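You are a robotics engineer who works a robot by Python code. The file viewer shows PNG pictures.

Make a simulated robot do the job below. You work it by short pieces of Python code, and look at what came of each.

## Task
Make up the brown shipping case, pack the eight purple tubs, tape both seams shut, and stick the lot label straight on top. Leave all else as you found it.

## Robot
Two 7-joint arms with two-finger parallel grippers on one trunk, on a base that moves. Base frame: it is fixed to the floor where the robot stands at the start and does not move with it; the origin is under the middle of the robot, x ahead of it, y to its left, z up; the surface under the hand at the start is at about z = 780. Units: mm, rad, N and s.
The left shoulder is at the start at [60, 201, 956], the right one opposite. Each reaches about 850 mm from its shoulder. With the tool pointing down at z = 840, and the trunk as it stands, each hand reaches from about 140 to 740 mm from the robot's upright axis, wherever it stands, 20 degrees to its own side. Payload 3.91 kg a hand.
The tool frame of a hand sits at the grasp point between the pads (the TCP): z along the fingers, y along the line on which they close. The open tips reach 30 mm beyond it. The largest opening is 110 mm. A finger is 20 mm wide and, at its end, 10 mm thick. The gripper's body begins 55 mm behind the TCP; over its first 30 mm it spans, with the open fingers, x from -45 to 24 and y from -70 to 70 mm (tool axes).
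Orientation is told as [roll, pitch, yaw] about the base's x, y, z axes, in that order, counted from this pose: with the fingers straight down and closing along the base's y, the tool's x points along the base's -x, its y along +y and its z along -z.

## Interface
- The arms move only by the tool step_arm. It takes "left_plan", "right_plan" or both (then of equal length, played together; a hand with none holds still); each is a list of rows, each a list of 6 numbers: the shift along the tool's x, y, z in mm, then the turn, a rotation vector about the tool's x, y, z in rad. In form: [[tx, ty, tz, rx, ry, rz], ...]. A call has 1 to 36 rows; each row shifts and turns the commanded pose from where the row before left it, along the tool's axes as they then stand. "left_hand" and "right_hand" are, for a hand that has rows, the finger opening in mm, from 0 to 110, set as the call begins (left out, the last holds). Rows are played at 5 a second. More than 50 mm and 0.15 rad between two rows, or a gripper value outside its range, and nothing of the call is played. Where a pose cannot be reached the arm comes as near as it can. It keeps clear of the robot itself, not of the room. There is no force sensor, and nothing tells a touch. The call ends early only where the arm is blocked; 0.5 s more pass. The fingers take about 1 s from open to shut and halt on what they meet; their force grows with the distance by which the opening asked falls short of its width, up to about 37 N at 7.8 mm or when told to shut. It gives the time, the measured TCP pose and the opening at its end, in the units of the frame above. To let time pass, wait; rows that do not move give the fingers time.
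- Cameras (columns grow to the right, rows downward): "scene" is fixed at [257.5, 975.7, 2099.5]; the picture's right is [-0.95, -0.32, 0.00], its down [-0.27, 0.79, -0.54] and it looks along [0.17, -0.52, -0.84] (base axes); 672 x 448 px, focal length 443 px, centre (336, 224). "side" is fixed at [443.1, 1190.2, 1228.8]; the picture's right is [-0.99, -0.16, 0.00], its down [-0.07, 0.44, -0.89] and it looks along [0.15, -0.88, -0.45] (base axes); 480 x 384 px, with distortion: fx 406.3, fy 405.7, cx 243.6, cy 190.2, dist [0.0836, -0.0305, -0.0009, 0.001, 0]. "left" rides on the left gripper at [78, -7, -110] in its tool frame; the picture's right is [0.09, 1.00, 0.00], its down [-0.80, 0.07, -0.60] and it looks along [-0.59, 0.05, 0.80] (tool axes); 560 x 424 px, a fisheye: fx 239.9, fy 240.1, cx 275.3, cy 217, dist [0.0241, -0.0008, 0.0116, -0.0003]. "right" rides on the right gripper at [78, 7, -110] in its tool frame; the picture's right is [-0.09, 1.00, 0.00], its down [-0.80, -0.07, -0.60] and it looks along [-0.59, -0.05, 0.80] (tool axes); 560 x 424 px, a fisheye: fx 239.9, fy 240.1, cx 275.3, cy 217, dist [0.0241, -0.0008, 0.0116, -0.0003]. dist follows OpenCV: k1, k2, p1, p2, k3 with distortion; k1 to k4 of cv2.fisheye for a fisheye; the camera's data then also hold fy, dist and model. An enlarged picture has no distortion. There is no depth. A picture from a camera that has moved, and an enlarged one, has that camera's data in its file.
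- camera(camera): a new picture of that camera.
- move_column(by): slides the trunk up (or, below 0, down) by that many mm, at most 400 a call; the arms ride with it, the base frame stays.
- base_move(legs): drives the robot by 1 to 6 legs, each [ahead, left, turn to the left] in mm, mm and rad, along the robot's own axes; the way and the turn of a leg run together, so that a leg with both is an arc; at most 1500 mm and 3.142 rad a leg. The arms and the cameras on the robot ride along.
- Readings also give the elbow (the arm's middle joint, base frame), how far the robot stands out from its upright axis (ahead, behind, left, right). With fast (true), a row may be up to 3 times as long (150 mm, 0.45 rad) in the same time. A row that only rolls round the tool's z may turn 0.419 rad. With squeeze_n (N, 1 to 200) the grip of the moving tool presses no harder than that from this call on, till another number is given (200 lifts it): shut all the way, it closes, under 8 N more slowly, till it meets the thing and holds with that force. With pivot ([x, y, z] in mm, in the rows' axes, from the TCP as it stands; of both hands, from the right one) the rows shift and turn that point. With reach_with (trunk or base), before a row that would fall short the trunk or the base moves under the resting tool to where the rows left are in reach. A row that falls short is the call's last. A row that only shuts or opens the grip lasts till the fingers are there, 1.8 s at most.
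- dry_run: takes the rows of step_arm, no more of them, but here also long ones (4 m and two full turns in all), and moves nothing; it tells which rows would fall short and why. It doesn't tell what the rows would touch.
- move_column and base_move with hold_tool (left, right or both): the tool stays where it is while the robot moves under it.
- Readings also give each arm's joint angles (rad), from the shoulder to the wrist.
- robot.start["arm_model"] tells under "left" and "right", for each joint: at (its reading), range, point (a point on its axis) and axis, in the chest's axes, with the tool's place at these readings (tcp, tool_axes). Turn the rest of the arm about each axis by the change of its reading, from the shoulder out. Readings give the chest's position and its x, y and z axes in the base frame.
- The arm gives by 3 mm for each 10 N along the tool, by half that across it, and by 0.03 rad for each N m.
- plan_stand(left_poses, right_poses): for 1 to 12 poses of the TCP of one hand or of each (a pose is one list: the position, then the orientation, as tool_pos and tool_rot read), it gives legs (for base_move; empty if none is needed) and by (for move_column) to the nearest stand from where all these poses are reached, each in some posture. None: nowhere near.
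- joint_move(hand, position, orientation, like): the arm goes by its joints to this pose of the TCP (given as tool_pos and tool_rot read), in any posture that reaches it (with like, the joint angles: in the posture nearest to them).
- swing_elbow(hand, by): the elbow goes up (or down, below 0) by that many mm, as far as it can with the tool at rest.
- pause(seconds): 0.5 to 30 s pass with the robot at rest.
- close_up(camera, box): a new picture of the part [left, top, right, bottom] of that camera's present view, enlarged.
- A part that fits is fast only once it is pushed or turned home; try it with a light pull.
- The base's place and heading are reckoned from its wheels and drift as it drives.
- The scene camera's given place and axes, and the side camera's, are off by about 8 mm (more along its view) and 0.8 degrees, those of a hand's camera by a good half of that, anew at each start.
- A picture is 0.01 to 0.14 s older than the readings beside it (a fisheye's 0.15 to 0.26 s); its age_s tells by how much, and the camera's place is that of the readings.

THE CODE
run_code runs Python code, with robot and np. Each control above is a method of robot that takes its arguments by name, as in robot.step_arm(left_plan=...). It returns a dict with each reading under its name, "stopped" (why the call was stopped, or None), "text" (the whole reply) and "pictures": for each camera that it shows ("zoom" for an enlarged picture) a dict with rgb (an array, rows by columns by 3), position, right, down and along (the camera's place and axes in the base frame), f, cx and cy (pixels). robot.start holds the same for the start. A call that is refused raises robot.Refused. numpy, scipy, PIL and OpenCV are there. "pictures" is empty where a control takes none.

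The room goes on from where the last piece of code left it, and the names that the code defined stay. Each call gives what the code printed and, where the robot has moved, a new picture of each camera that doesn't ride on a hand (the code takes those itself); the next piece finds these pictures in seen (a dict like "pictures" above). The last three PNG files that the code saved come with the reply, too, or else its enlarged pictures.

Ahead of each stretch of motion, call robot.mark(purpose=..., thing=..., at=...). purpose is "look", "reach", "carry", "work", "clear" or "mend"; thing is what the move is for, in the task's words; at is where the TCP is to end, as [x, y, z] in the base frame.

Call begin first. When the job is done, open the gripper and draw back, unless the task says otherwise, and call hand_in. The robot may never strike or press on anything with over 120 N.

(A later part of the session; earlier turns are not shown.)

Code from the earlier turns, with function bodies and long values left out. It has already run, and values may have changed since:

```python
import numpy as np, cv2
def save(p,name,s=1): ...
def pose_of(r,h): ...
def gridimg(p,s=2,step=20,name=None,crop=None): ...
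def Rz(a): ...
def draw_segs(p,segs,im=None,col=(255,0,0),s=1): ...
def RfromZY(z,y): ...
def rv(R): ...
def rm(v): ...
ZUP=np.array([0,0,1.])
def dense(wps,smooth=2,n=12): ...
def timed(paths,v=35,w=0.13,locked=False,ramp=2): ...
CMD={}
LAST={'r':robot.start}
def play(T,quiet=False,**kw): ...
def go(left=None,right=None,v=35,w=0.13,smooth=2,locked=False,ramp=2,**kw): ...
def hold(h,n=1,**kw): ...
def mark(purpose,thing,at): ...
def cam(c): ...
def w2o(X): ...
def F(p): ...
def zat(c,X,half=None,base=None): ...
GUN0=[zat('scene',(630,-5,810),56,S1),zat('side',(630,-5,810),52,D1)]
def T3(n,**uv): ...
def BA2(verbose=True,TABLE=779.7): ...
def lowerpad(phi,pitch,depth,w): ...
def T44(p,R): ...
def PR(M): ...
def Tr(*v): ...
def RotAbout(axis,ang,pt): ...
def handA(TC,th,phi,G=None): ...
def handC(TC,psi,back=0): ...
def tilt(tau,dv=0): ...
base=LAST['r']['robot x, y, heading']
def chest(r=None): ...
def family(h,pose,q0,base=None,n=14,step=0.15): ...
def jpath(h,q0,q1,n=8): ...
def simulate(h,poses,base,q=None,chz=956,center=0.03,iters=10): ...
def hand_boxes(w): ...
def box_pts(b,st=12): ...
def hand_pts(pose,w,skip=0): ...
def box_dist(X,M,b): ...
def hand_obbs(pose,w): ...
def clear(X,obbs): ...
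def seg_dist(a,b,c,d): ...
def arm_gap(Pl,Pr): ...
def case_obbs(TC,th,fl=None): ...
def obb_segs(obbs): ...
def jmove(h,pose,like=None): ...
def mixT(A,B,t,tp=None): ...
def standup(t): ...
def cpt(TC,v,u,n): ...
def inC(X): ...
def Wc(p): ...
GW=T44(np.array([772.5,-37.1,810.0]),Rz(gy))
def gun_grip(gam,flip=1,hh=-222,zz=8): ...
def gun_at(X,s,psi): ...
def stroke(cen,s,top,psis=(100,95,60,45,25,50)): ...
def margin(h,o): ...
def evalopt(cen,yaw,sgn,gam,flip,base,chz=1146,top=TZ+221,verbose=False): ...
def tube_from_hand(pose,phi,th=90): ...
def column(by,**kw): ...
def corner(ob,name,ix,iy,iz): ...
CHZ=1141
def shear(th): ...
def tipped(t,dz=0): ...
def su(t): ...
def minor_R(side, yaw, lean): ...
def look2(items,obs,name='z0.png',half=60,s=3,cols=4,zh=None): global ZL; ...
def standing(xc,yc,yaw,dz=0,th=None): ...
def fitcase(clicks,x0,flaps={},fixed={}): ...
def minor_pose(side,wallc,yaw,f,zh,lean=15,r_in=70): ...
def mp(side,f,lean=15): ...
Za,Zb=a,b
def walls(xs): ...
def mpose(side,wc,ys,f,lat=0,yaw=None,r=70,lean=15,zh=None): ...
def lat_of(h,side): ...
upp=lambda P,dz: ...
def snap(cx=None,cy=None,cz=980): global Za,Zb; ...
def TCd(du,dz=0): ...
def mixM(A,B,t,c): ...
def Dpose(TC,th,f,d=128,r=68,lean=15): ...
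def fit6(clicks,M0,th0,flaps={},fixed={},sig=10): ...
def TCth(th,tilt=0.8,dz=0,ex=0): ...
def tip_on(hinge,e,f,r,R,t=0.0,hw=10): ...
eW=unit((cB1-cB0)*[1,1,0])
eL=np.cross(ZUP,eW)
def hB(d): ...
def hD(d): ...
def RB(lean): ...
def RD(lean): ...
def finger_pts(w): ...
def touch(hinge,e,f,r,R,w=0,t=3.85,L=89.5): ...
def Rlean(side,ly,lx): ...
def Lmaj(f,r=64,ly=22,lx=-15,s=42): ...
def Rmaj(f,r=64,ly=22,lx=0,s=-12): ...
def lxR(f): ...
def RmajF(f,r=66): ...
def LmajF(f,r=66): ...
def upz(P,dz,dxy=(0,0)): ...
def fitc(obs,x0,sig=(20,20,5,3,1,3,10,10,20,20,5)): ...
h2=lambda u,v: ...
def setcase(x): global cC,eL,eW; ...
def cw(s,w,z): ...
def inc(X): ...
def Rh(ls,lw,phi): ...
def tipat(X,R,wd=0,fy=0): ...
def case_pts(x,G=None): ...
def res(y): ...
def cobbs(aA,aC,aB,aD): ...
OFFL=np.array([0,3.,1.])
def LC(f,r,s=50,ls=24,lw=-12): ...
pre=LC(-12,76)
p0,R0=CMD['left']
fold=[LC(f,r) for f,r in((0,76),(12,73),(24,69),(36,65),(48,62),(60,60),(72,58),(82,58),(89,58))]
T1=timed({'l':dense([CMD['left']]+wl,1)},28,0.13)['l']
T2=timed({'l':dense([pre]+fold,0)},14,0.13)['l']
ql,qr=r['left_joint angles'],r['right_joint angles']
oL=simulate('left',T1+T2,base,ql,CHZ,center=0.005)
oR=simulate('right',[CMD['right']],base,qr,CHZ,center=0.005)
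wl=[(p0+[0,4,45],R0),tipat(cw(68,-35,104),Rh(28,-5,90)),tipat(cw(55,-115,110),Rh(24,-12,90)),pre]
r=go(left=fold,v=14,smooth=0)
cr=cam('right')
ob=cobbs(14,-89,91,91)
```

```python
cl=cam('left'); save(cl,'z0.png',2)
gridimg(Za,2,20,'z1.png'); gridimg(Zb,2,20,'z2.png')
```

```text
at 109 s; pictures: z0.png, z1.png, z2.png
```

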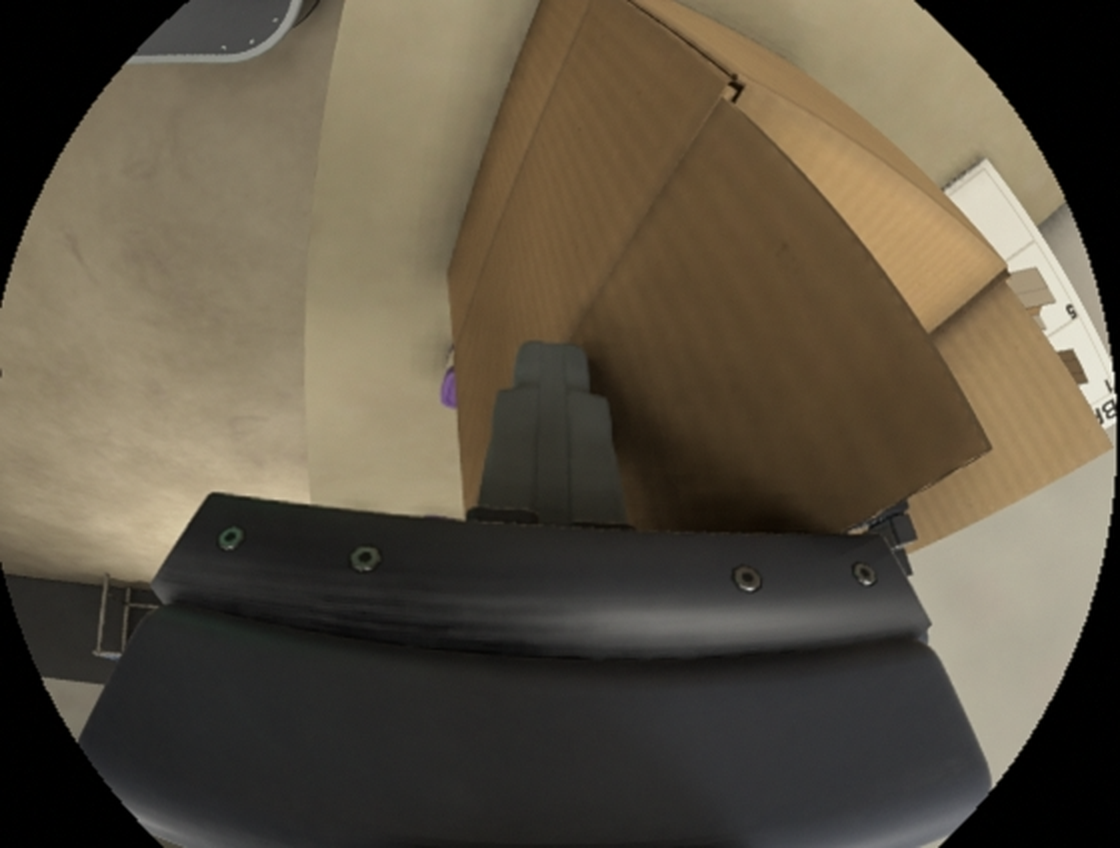

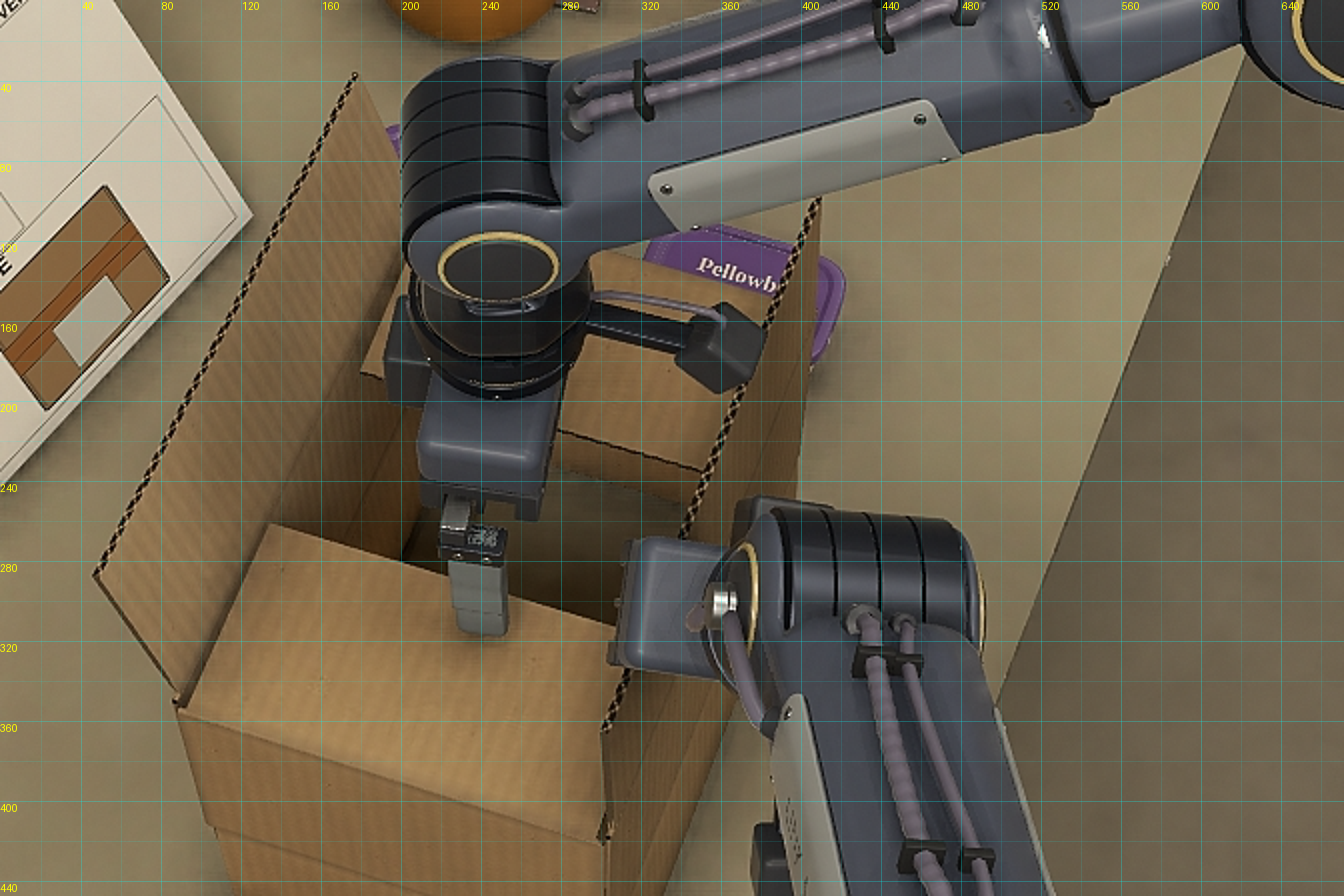

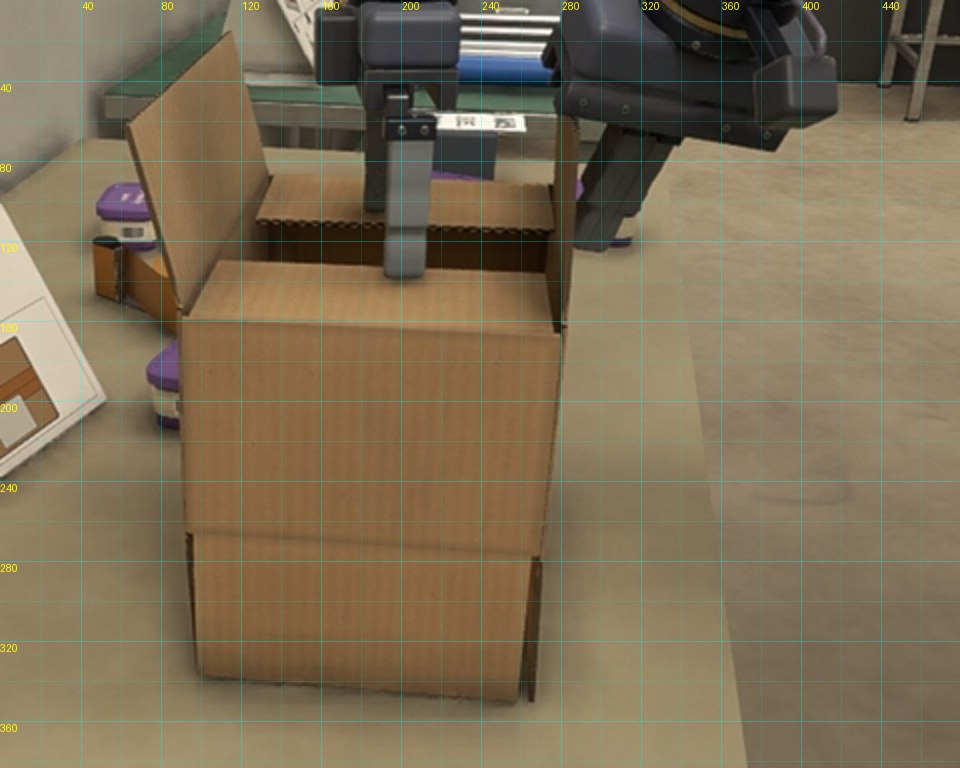

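```python
FR,FL,FA,FB=F(cr),F(cl),F(Za),F(Zb)
obs=[(FA,'AB_tip_in',h2(99,573)),(FA,'AD_tip_in',h2(357,76)),(FA,'BA_tip_out',h2(270,524)),(FA,'DA_tip_out',h2(361,373)),(FA,'BA_root_out',h2(189,710)),(FA,'CB_tip_in',h2(602,731)),(FA,'CB_hin',h2(604,823)),
 (FB,'AB_tip_out',h2(128,126)),(FB,'AD_tip_in',h2(231,33)),(FB,'BA_tip_out',h2(219,262)),(FB,'BC_tip_out',h2(546,271)),(FB,'DA_tip_out',h2(257,221)),(FB,'DC_tip_out',h2(553,231)),(FB,'BC_root_out',h2(554,332)),(FB,'BA_root_out',h2(190,317)),
 (FL,'CB_tip_out',h2(991,448)),(FL,'AB_tip_in',h2(1110,447)),(FR,'BC_tip_out',h2(735,134)),(FR,'DC_tip_out',h2(446,71))]
XC=fitc(obs,[485,425,0,89,0,995,14,-8,91,91,87.6],sig=(30,30,8,3,1,2,10,10,20,20,0.5)); setcase(XC)
r=LAST['r']
p,R=pose_of(r,'right'); print(inc(p+R@[0,60,30]),inc(p+R@[0,-60,30]))
p,R=pose_of(r,'left'); print(inc(p+30*R[:,2]))
ob=cobbs(*XC[6:10]); X=hand_pts((p,R),0); print(box_dist(X,*ob['Cn']),box_dist(hand_pts((p,R),0,4),*ob['Cn']))
```

```text
fit [486.7 430.3  -1.7  91.8   0.5 995.2  13.4  -1.6  90.6  92.3  87.8]
[('AB_tip_in', 1.5), ('AD_tip_in', 0.8), ('BA_tip_out', 0.2), ('DA_tip_out', 1.1), ('BA_root_out', 1.6), ('CB_tip_in', 0.5), ('CB_hin', 2.9), ('AB_tip_out', 2.4), ('AD_tip_in', 1.1), ('BA_tip_out', 0.6), ('BC_tip_out', 0.7), ('DA_tip_out', 1.2), ('DC_tip_out', 0.2), ('BC_root_out', 0.4), ('BA_root_out', 0.8), ('CB_tip_out', 2.8), ('AB_tip_in', 1.7), ('BC_tip_out', 2.2), ('DC_tip_out', 1.3)]
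[ 56.104 -10.028  -2.023] [-61.691  12.867  -2.503]
[  33.235 -102.101   15.234]
-1.4895402940236835 1.7244480143178107
at 109 s; pictures: none, as the robot has not moved
```

```python
def Mcase(c,yaw): return T44(np.array(c,float),Rz(np.radians(yaw)))   # x=w, y=s
def pinchC(Mc,f,lam=68,s=88,r=62,back=0):
    f=np.radians(f); lam=np.radians(lam); d=np.array([np.sin(f),0,np.cos(f)]); n=np.array([-np.cos(f),0,np.sin(f)]); sv=np.array([0,1.,0])
    a=np.cos(lam)*d+np.sin(lam)*sv; R=RfromZY(-a,-n)
    tip=np.array([-90.5,s,0])+r*d+1.9*n+back*a
    return PR(Mc@T44(tip+30*a,R))
Mc0=Mcase(cC,XC[2]); Mc1=Mcase([433.7,421.7,cC[2]],6)
print(CMD['left'][1][:,1],pinchC(Mc0,0)[1])
def mixc(t): return Mcase(Mc0[:3,3]*(1-t)+Mc1[:3,3]*t,XC[2]*(1-t)+6*t)
p0,R0=CMD['left']
def offL(P): return (P[0]+OFFL,P[1])
for lam in (60,68,80):
    G=offL(pinchC(Mc0,0,lam)); preP=offL(pinchC(Mc0,0,lam,r=80,back=38))
    mid=(cw(75,-118,80)+30*ZUP,CMD['left'][1]@rm(rv(CMD['left'][1].T@G[1])*0.45))
    wl=[(p0+[-8,4,30],R0),mid,preP]
    T1=timed({'l':dense([CMD['left']]+wl,1)},28,0.13)['l']; T2=timed({'l':dense([preP,G],0)},20,0.13)['l']
    foldP=[offL(pinchC(mixc(min(1,f/60)),f,lam)) for f in np.linspace(0,74,12)]
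    T3_=timed({'l':dense(foldP,0)},20,0.10)['l']
    ql,qr=r['left_joint angles'],r['right_joint angles']
    oL=simulate('left',T1+T2+T3_,base,ql,CHZ,center=0.005); oR=simulate('right',[CMD['right']],base,qr,CHZ,center=0.005)
    print(lam,len(T1),len(T2),len(T3_))
    for k,(a,x) in enumerate(zip(T1+T2+T3_,oL)):
        if k%3==0 or k==len(oL)-1: print(k,a[0].round(),x[0].round(2),round(x[1],1),'elbow',x[3][3].round(),'gap',round(arm_gap(x[3],oR[0][3])),round(clear(hand_pts(a,30),hand_obbs(CMD['right'],110))))
```

```text
[0.948 0.256 0.191] [[ 0.011  1.    -0.028]
 [ 0.374 -0.03  -0.927]
 [-0.927  0.    -0.375]]
60 9 4 16
0 [ 376.  481. 1042.] [ 0.02  0.8   0.7   1.79 -1.05  0.68 -0.1 ] 0.0 elbow [ 203.  809. 1361.] gap 184 32
3 [ 372.  504. 1094.] [ 0.34  0.77  0.99  1.8  -0.78  0.68 -0.49] 0.0 elbow [ 184.  881. 1342.] gap 235 50
6 [ 390.  561. 1109.] [ 0.71  1.03  1.29  1.69 -0.55  0.86 -0.99] 0.0 elbow [ 180.  962. 1241.] gap 317 53
9 [ 399.  577. 1104.] [ 0.77  1.13  1.34  1.62 -0.49  0.95 -1.13] 0.0 elbow [ 182.  974. 1203.] gap 339 61
12 [ 398.  550. 1073.] [ 0.72  1.18  1.27  1.64 -0.53  0.85 -1.13] 0.0 elbow [ 197.  962. 1191.] gap 316 42
15 [ 400.  546. 1072.] [ 0.67  1.19  1.23  1.57 -0.44  0.93 -1.03] 0.0 elbow [ 207.  951. 1194.] gap 309 41
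18 [ 402.  542. 1066.] [ 0.62  1.22  1.17  1.47 -0.33  1.04 -0.88] 0.0 elbow [ 220.  937. 1189.] gap 305 46
21 [ 402.  538. 1054.] [ 0.59  1.27  1.11  1.39 -0.22  1.12 -0.74] 0.0 elbow [ 230.  927. 1176.] gap 310 49
24 [ 398.  536. 1038.] [ 0.58  1.33  1.06  1.34 -0.11  1.18 -0.61] 0.0 elbow [ 236.  921. 1156.] gap 324 55
27 [ 404.  536. 1021.] [ 0.56  1.41  1.01  1.24 -0.02  1.28 -0.5 ] 0.0 elbow [ 245.  908. 1133.] gap 344 58
28 [ 405.  536. 1019.] [ 0.55  1.42  1.    1.22 -0.01  1.29 -0.48] 0.0 elbow [ 246.  906. 1130.] gap 347 59
68 10 4 16
0 [ 376.  481. 1042.] [ 0.02  0.8   0.7   1.79 -1.05  0.68 -0.1 ] 0.0 elbow [ 203.  809. 1361.] gap 184 32
3 [ 371.  501. 1091.] [ 0.33  0.77  0.98  1.81 -0.8   0.64 -0.46] 0.0 elbow [ 184.  880. 1343.] gap 235 50
6 [ 385.  547. 1103.] [ 0.72  1.04  1.29  1.75 -0.59  0.76 -0.93] 0.0 elbow [ 181.  963. 1238.] gap 311 49
9 [ 399.  587. 1102.] [ 0.85  1.25  1.41  1.62 -0.47  0.95 -1.19] 0.0 elbow [ 174.  987. 1159.] gap 363 69
12 [ 398.  558. 1075.] [ 0.8   1.29  1.34  1.64 -0.5   0.86 -1.2 ] 0.0 elbow [ 189.  974. 1149.] gap 340 46
15 [ 398.  550. 1069.] [ 0.77  1.29  1.3   1.62 -0.47  0.86 -1.15] 0.0 elbow [ 196.  968. 1151.] gap 333 42
18 [ 400.  545. 1065.] [ 0.72  1.29  1.24  1.55 -0.35  0.93 -0.98] 0.0 elbow [ 206.  957. 1157.] gap 328 44
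21 [ 400.  541. 1056.] [ 0.69  1.31  1.18  1.5  -0.25  0.98 -0.82] 0.0 elbow [ 214.  949. 1153.] gap 330 48
24 [ 397.  538. 1042.] [ 0.68  1.34  1.12  1.47 -0.14  1.01 -0.68] 0.0 elbow [ 218.  944. 1142.] gap 339 55
27 [ 399.  537. 1025.] [ 0.66  1.4   1.06  1.4  -0.04  1.08 -0.54] 0.0 elbow [ 224.  936. 1125.] gap 355 59
29 [ 401.  538. 1018.] [ 0.65  1.42  1.04  1.36  0.    1.11 -0.5 ] 0.0 elbow [ 227.  932. 1119.] gap 362 61
80 11 4 16
0 [ 376.  482. 1043.] [ 0.02  0.8   0.7   1.79 -1.05  0.68 -0.1 ] 0.0 elbow [ 203.  809. 1361.] gap 184 32
3 [ 371.  499. 1088.] [ 0.35  0.78  0.98  1.83 -0.81  0.6  -0.44] 0.0 elbow [ 184.  883. 1340.] gap 239 50
6 [ 380.  536. 1099.] [ 0.74  1.08  1.3   1.8  -0.62  0.66 -0.9 ] 0.0 elbow [ 182.  967. 1223.] gap 313 47
9 [ 397.  585. 1089.] [ 0.91  1.42  1.46  1.64 -0.48  0.92 -1.26] 0.0 elbow [ 167.  990. 1099.] gap 381 68
12 [ 398.  572. 1076.] [ 0.89  1.47  1.43  1.62 -0.47  0.91 -1.31] 0.0 elbow [ 173.  982. 1083.] gap 375 57
15 [ 398.  553. 1063.] [ 0.86  1.49  1.39  1.63 -0.46  0.85 -1.31] 0.0 elbow [ 182.  973. 1081.] gap 362 43
18 [ 398.  548. 1061.] [ 0.83  1.45  1.33  1.62 -0.37  0.84 -1.13] 0.0 elbow [ 187.  972. 1095.] gap 358 43
21 [ 397.  544. 1054.] [ 0.82  1.43  1.27  1.61 -0.26  0.82 -0.96] 0.0 elbow [ 191.  970. 1103.] gap 359 48
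24 [ 394.  540. 1043.] [ 0.81  1.42  1.2   1.61 -0.16  0.8  -0.79] 0.0 elbow [ 192.  969. 1106.] gap 365 52
27 [ 390.  538. 1028.] [ 0.81  1.43  1.14  1.61 -0.05  0.8  -0.64] 0.0 elbow [ 193.  968. 1102.] gap 375 59
30 [ 395.  539. 1017.] [ 0.79  1.45  1.09  1.56  0.02  0.84 -0.55] 0.0 elbow [ 198.  962. 1099.] gap 383 61
at 109 s; pictures: none, as the robot has not moved
```

```python
lam=64
G=offL(pinchC(Mc0,0,lam)); preP=offL(pinchC(Mc0,0,lam,r=72,back=50))
def mixR(A,B,t): return A@rm(rv(A.T@B)*t)
def tipP(X,R): return (np.asarray(X)-30*R[:,2],R)
wl=[(p0+[-10,6,34],mixR(R0,G[1],0.06)),tipP(cw(90,-122,85),mixR(R0,G[1],0.55)),tipP(cw(135,-104,104),mixR(R0,G[1],0.92)),preP]
T1=timed({'l':dense([CMD['left']]+wl,1)},26,0.13)['l']
ob=cobbs(*XC[6:10])
for k,a in enumerate(T1):
    X=hand_pts(a,min(36,k*20)); print(k,inc(a[0]+30*a[1][:,2]).round(),{n:round(box_dist(X,*ob[n])) for n in('Cn','body','Bn')},round(clear(X,hand_obbs(CMD['right'],110))))
for f in (0,40,60,74):
    Mc=mixc(min(1,f/60)); setcase([*Mc[:2,3],np.degrees(np.arctan2(Mc[1,0],Mc[0,0])),0,0,cC[2]]); ob=cobbs(13,-f,91,91); X=hand_pts(pinchC(Mc,f,lam),4)
    print(f,{n:round(box_dist(X,*ob[n])) for n in('An','body','Bn')},round(box_dist(hand_pts(CMD['right'],110),*ob['Cn'])),round(box_dist(hand_pts(CMD['right'],110),*ob['An'])))
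setcase(XC)
```

```text
0 [  38. -104.   19.] {'Cn': -1, 'body': 17, 'Bn': 20} 31
1 [  39. -108.   34.] {'Cn': -2, 'body': 32, 'Bn': 34} 36
2 [  51. -113.   51.] {'Cn': -2, 'body': 49, 'Bn': 51} 46
3 [  65. -117.   65.] {'Cn': -2, 'body': 61, 'Bn': 63} 54
4 [  79. -118.   76.] {'Cn': -2, 'body': 71, 'Bn': 72} 57
5 [  95. -117.   85.] {'Cn': -2, 'body': 79, 'Bn': 80} 62
6 [ 112. -113.   94.] {'Cn': 2, 'body': 87, 'Bn': 87} 68
7 [ 128. -105.  100.] {'Cn': 7, 'body': 91, 'Bn': 91} 75
8 [135. -98.  99.] {'Cn': 15, 'body': 91, 'Bn': 91} 78
9 [136. -92.  95.] {'Cn': 17, 'body': 86, 'Bn': 87} 76
0 {'An': 146, 'body': 53, 'Bn': 54} 35 60
40 {'An': 75, 'body': 34, 'Bn': 35} 40 27
60 {'An': 56, 'body': 17, 'Bn': 18} 52 10
74 {'An': 48, 'body': 2, 'Bn': 3} 43 10
at 109 s; pictures: none, as the robot has not moved
```

```python
wl=[(p0+[-22,4,34],mixR(R0,G[1],0.04)),tipP(cw(88,-132,88),mixR(R0,G[1],0.5)),tipP(cw(138,-112,104),mixR(R0,G[1],0.92)),preP]
T1=timed({'l':dense([CMD['left']]+wl,1)},28,0.13)['l']
ob=cobbs(*XC[6:10]); cl_=[round(box_dist(hand_pts(a,min(34,k*18)),*ob['Cn'])) for k,a in enumerate(T1)]; print(cl_)
if min(cl_[2:])>=4:
    mark('mend','near long bottom flap of the case (pinch it at its end)',preP[0])
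    r=play({'left':T1},left_hand=34)
    snap(); cl=cam('left'); draw_segs(F(cl),obb_segs([ob[k] for k in('An','Cn','Bn')]),s=2).save('z0.png'); draw_segs(F(Za),obb_segs([ob[k] for k in('An','Cn','Bn','Dn')]),s=1).save('z1.png');draw_segs(F(Zb),obb_segs([ob[k] for k in('An','Cn','Bn','Dn')]),s=1).save('z2.png')
```

```text
[1, 3, 4, 9, 9, 8, 2, 11, 14, 16]
at 109 s; pictures: none, as the robot has not moved
```

```python
wl=[(p0+[-24,4,36],mixR(R0,G[1],0.04)),tipP(cw(92,-133,92),mixR(R0,G[1],0.5)),tipP(cw(142,-116,109),mixR(R0,G[1],0.92)),preP]
T1=timed({'l':dense([CMD['left']]+wl,1)},28,0.13)['l']
cl_=[round(box_dist(hand_pts(a,min(34,k*18)),*ob['Cn'])) for k,a in enumerate(T1)]; print(cl_)
if min(cl_[2:])>=4:
    mark('mend','near long bottom flap of the case (pinch it at its end)',preP[0])
    r=play({'left':T1},left_hand=34)
    snap(); cl=cam('left'); draw_segs(F(cl),obb_segs([ob[k] for k in('An','Cn','Bn')]),s=2).save('z0.png'); draw_segs(F(Za),obb_segs([ob[k] for k in('An','Cn','Bn','Dn')]),s=1).save('z1.png');draw_segs(F(Zb),obb_segs([ob[k] for k in('An','Cn','Bn','Dn')]),s=1).save('z2.png')
```

```text
[2, 4, 6, 10, 11, 10, 7, 17, 15, 16]
left pos [ 399.8  593.  1101.9] err [ 0.7 -2.9 -1.3] rot err [-0.003  0.002 -0.002] w 34.1 q [ 0.84  1.2   1.4   1.62 -0.49  0.98 -1.16] elbow [ 174.  989. 1174.]
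right pos [ 488.5  427.9 1022.7] err [ 0.7  0.6 -0.6] rot err [0.002 0.002 0.004] w 110.1 q [-0.28  0.94 -0.07  1.15 -0.31  1.16  0.21] elbow [ 220.  325. 1354.]
t 111.6 base [-98.5, 525.2, -0.007] chest [-98.8, 525.4, 1139.6]
at 112 s; pictures: scene, side, z0.png, z1.png, z2.png
```

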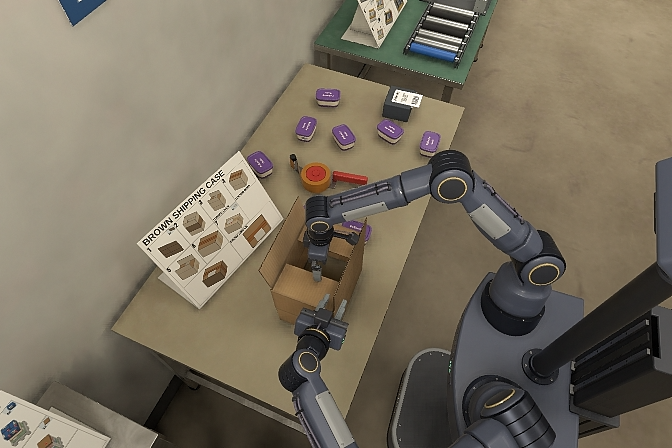

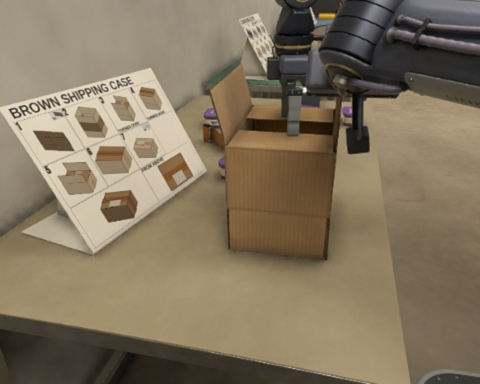

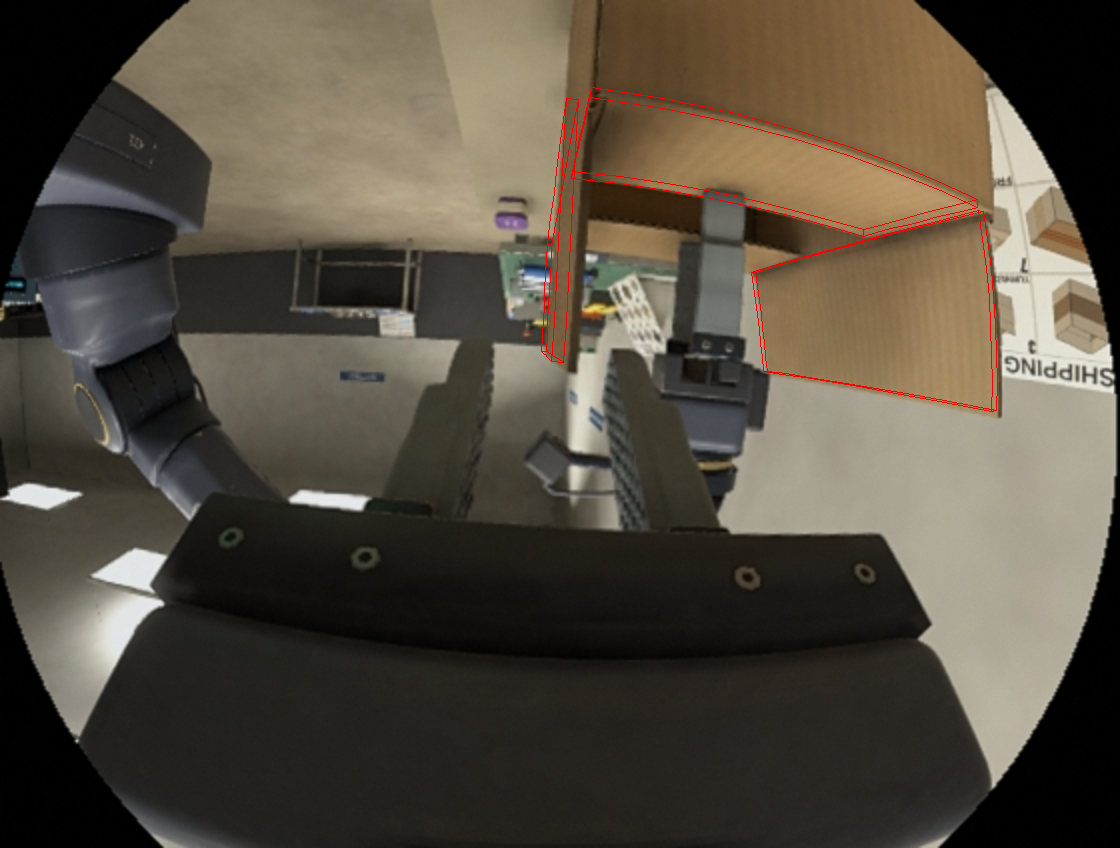

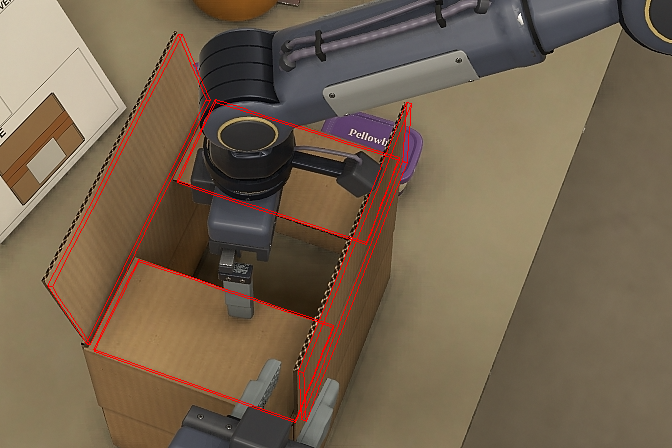

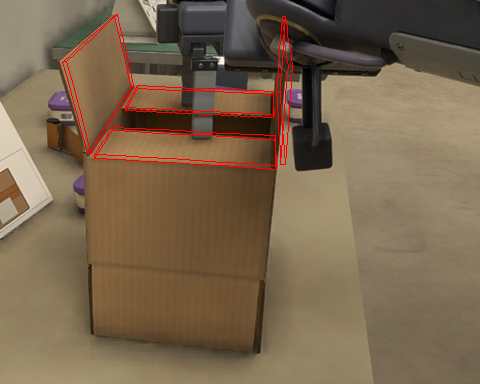

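```python
Mc0=Mcase(cC+[2.3,0,0],-2.6)
G=offL(pinchC(Mc0,1.5,lam))
mark('reach','near long bottom flap of the case (pinch)',G[0])
r=go(left=[G],v=22,smooth=0)
r=hold('left',1,left_hand=0)
snap(); cl=cam('left'); save(cl,'z0.png',1); save(Za,'z1.png'); save(Zb,'z2.png')
```

```text
left pos [ 403.8  549.9 1071.3] err [-0.  -2.4 -0. ] rot err [-0.004 -0.002  0.003] w 34.1 q [ 0.74  1.26  1.32  1.61 -0.53  0.89 -1.14] elbow [ 200.  962. 1162.]
right pos [ 488.4  427.9 1022.7] err [ 0.6  0.6 -0.6] rot err [0.002 0.002 0.004] w 110.1 q [-0.28  0.94 -0.07  1.15 -0.31  1.16  0.21] elbow [ 219.  321. 1355.]
t 113.0 base [-98.5, 525.2, -0.007] chest [-98.8, 525.4, 1139.5]
left pos [ 405.8  549.  1071.5] err [ 2.  -3.3  0.2] rot err [-0.003 -0.004 -0.001] w 2.5 q [ 0.74  1.26  1.32  1.6  -0.53  0.9  -1.15] elbow [ 201.  963. 1162.]
right pos [ 488.3  427.7 1022.5] err [ 0.5  0.4 -0.8] rot err [0.003 0.005 0.004] w 110.1 q [-0.28  0.94 -0.07  1.15 -0.3   1.16  0.21] elbow [ 220.  321. 1350.]
t 114.0 base [-98.4, 525.2, -0.007] chest [-98.7, 525.4, 1139.5]
at 114 s; pictures: scene, side, z0.png, z1.png, z2.png
```

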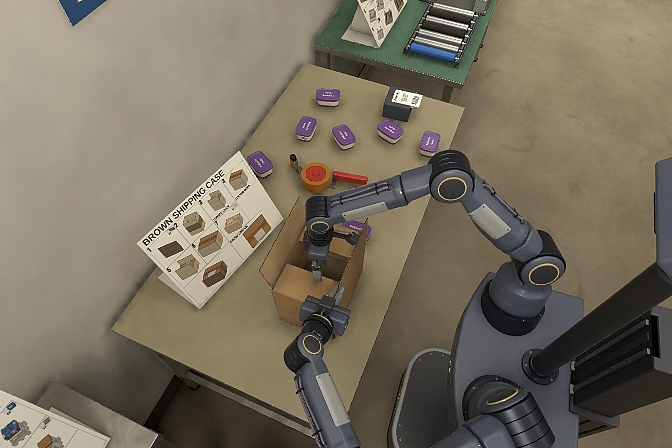

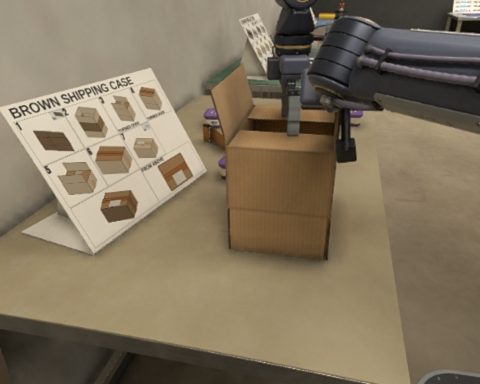

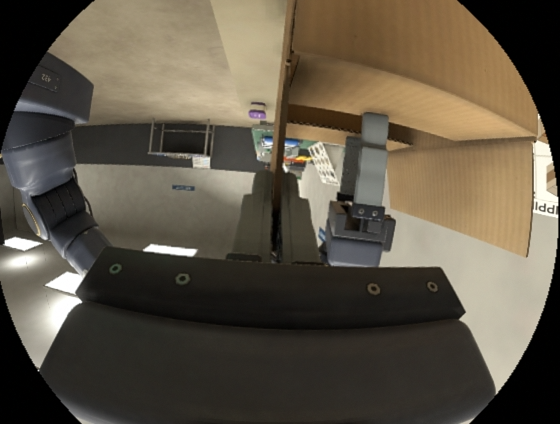

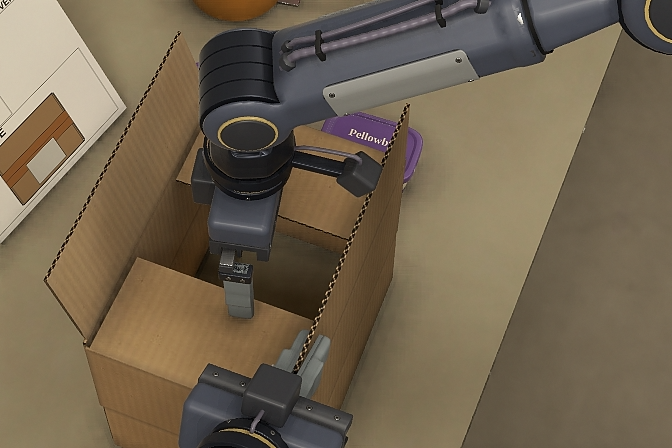

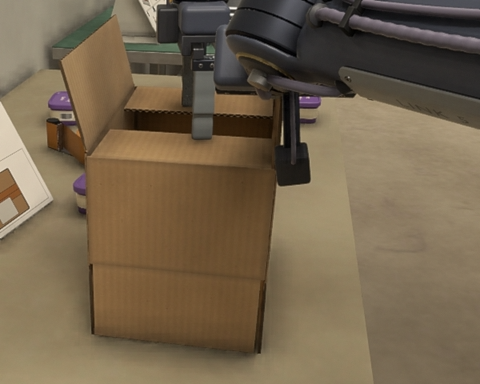

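```python
Mc1=Mcase([436,421.7,cC[2]],6)
def mixc(t): return Mcase(Mc0[:3,3]*(1-t)+Mc1[:3,3]*t,-2.6*(1-t)+6*t)
foldP=[offL(pinchC(mixc(min(1,f/60)),f,lam)) for f in np.linspace(5,40,8)]
mark('work','fold the near long bottom flap',foldP[-1][0])
r=go(left=foldP,v=20,w=0.09,smooth=0)
def setM(Mc): setcase([*Mc[:2,3],np.degrees(np.arctan2(Mc[1,0],Mc[0,0])),0,0,Mc[2,3]])
def show(ob,keys=('An','Cn','Bn','Dn'),hc='right'):
    global cr,cl
    snap(); sg=obb_segs([ob[k] for k in keys]); c=cam(hc)
    if hc=='right': cr=c
    else: cl=c
    draw_segs(F(Za),sg,s=1).save('z0.png'); draw_segs(F(Zb),sg,s=1).save('z1.png'); draw_segs(F(c),sg,s=1.5).save('z2.png')
setM(mixc(40/60)); show(cobbs(13,-40,91,91))
```

```text
left pos [ 404.9  536.5 1055.7] err [ 1.1 -3.5  0.7] rot err [-0.001 -0.014  0.014] w 2.6 q [ 0.65  1.31  1.2   1.45 -0.29  1.04 -0.74] elbow [ 221.  937. 1154.]
right pos [ 488.3  427.6 1022.6] err [ 0.5  0.3 -0.7] rot err [0.001 0.004 0.004] w 110.1 q [-0.28  0.94 -0.07  1.15 -0.3   1.16  0.21] elbow [ 219.  324. 1356.]
t 116.4 base [-98.5, 525.2, -0.007] chest [-98.7, 525.3, 1139.2]
at 116 s; pictures: scene, side, z0.png, z1.png, z2.png
```

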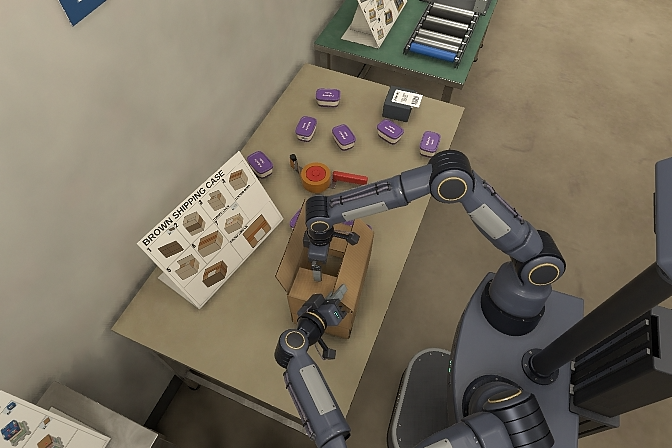

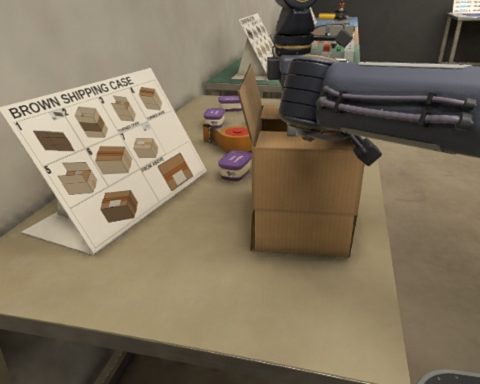

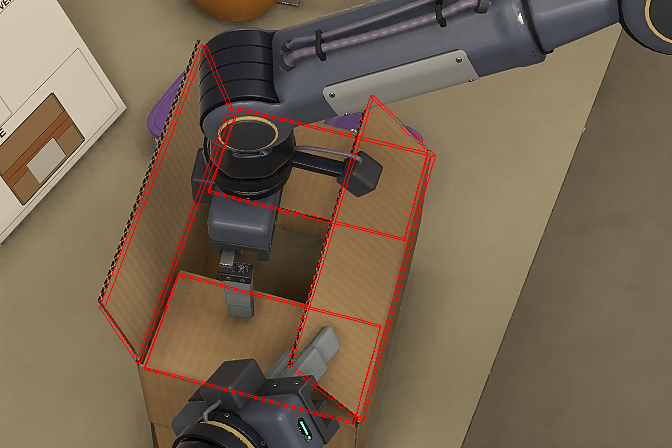

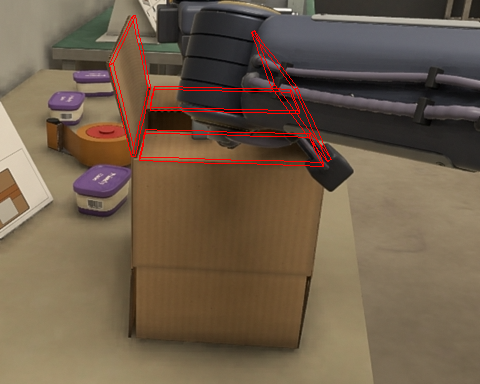

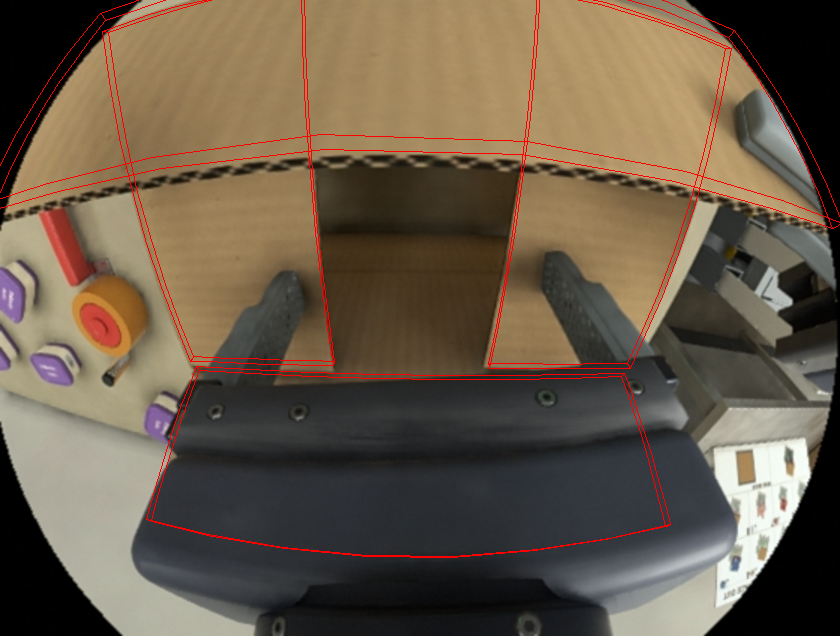

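```python
foldP=[offL(pinchC(mixc(min(1,f/60)),f,lam)) for f in np.linspace(45,73,7)]
mark('work','fold the near long bottom flap',foldP[-1][0])
r=go(left=foldP,v=20,w=0.09,smooth=0)
setM(Mc1); show(cobbs(13,-73,91,91))
import dis
print(gun_grip(45,-1)); print(GW)
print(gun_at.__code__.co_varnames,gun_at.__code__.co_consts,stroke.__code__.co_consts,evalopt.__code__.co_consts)
```

```text
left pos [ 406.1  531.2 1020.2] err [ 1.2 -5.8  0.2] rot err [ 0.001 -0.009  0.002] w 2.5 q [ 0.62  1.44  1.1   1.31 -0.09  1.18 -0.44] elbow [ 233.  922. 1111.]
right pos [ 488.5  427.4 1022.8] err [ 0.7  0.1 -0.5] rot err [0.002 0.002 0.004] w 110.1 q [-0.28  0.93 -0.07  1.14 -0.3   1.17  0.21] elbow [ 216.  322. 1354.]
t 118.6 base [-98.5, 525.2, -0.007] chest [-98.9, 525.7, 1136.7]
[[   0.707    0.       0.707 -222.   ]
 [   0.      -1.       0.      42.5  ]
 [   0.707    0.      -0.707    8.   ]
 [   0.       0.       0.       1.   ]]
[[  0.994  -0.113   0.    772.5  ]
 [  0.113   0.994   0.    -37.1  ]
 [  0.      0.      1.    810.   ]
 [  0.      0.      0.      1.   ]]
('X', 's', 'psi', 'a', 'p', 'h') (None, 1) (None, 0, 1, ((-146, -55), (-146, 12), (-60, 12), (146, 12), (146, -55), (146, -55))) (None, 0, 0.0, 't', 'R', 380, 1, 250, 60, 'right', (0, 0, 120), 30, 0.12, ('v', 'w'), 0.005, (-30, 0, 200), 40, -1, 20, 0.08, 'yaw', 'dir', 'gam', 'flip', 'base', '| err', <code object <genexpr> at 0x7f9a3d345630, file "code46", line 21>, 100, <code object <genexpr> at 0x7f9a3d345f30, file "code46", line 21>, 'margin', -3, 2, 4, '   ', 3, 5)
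at 119 s; pictures: scene, side, z0.png, z1.png, z2.png
```

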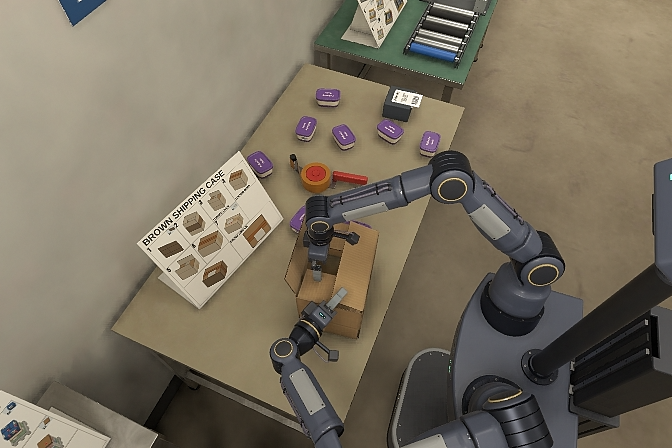

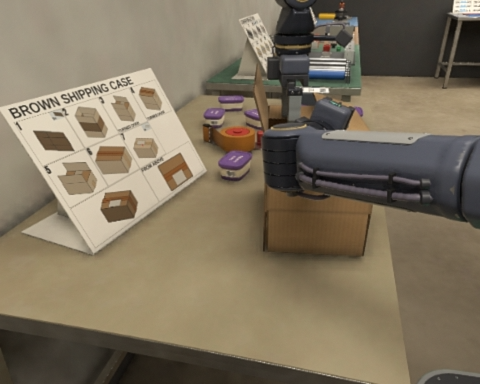

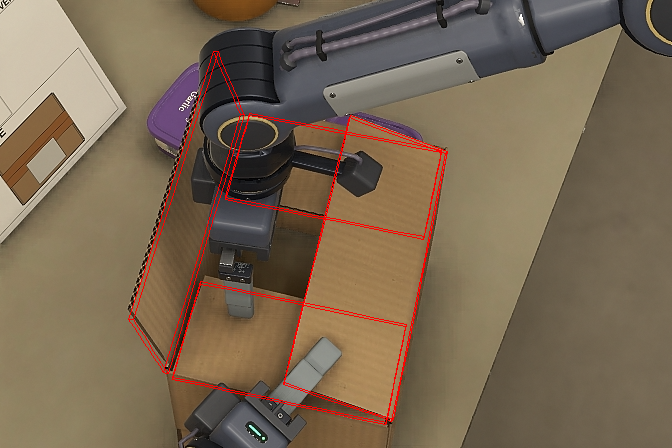

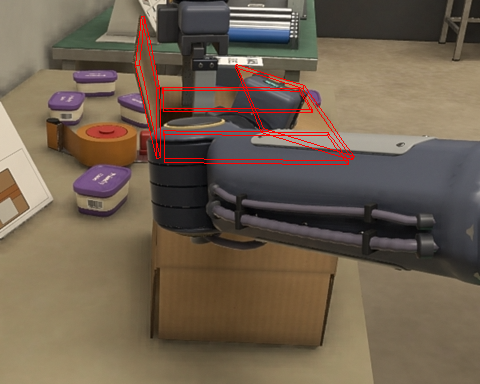

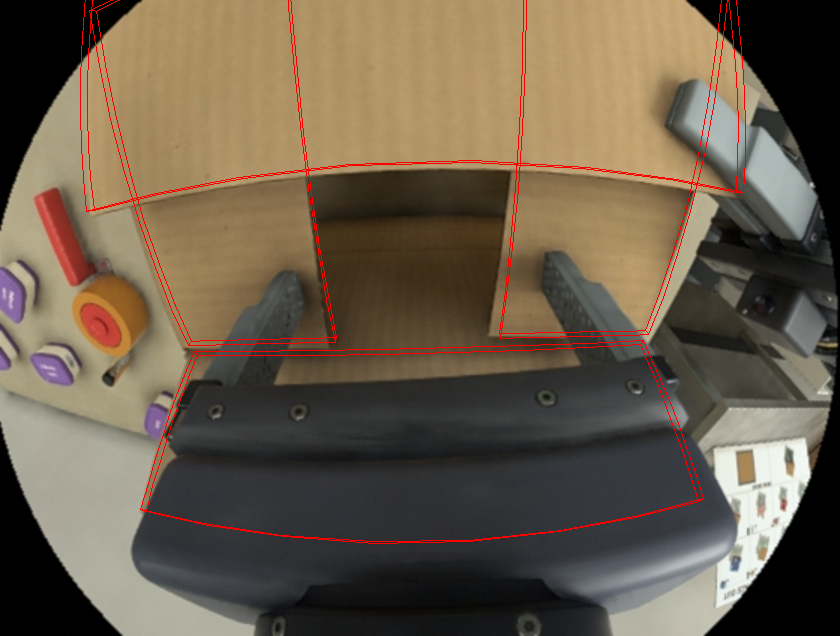

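```python
print(type(GUN0), list(GUN0.keys()) if isinstance(GUN0,dict) else len(GUN0))
g=w2o([690,0,810]); print(g)
pa=zat('scene',g,half=56); save(pa,'z0.png',2)
pb=zat('side',w2o([720,0,810]),half=40); save(pb,'z1.png',2)
pc=zat('scene',w2o([800,400,860]),half=75); save(pc,'z2.png',2)
```

```text
<class 'list'> 2
[688.976   3.27  810.   ]
at 119 s; pictures: z0.png, z1.png, z2.png
```

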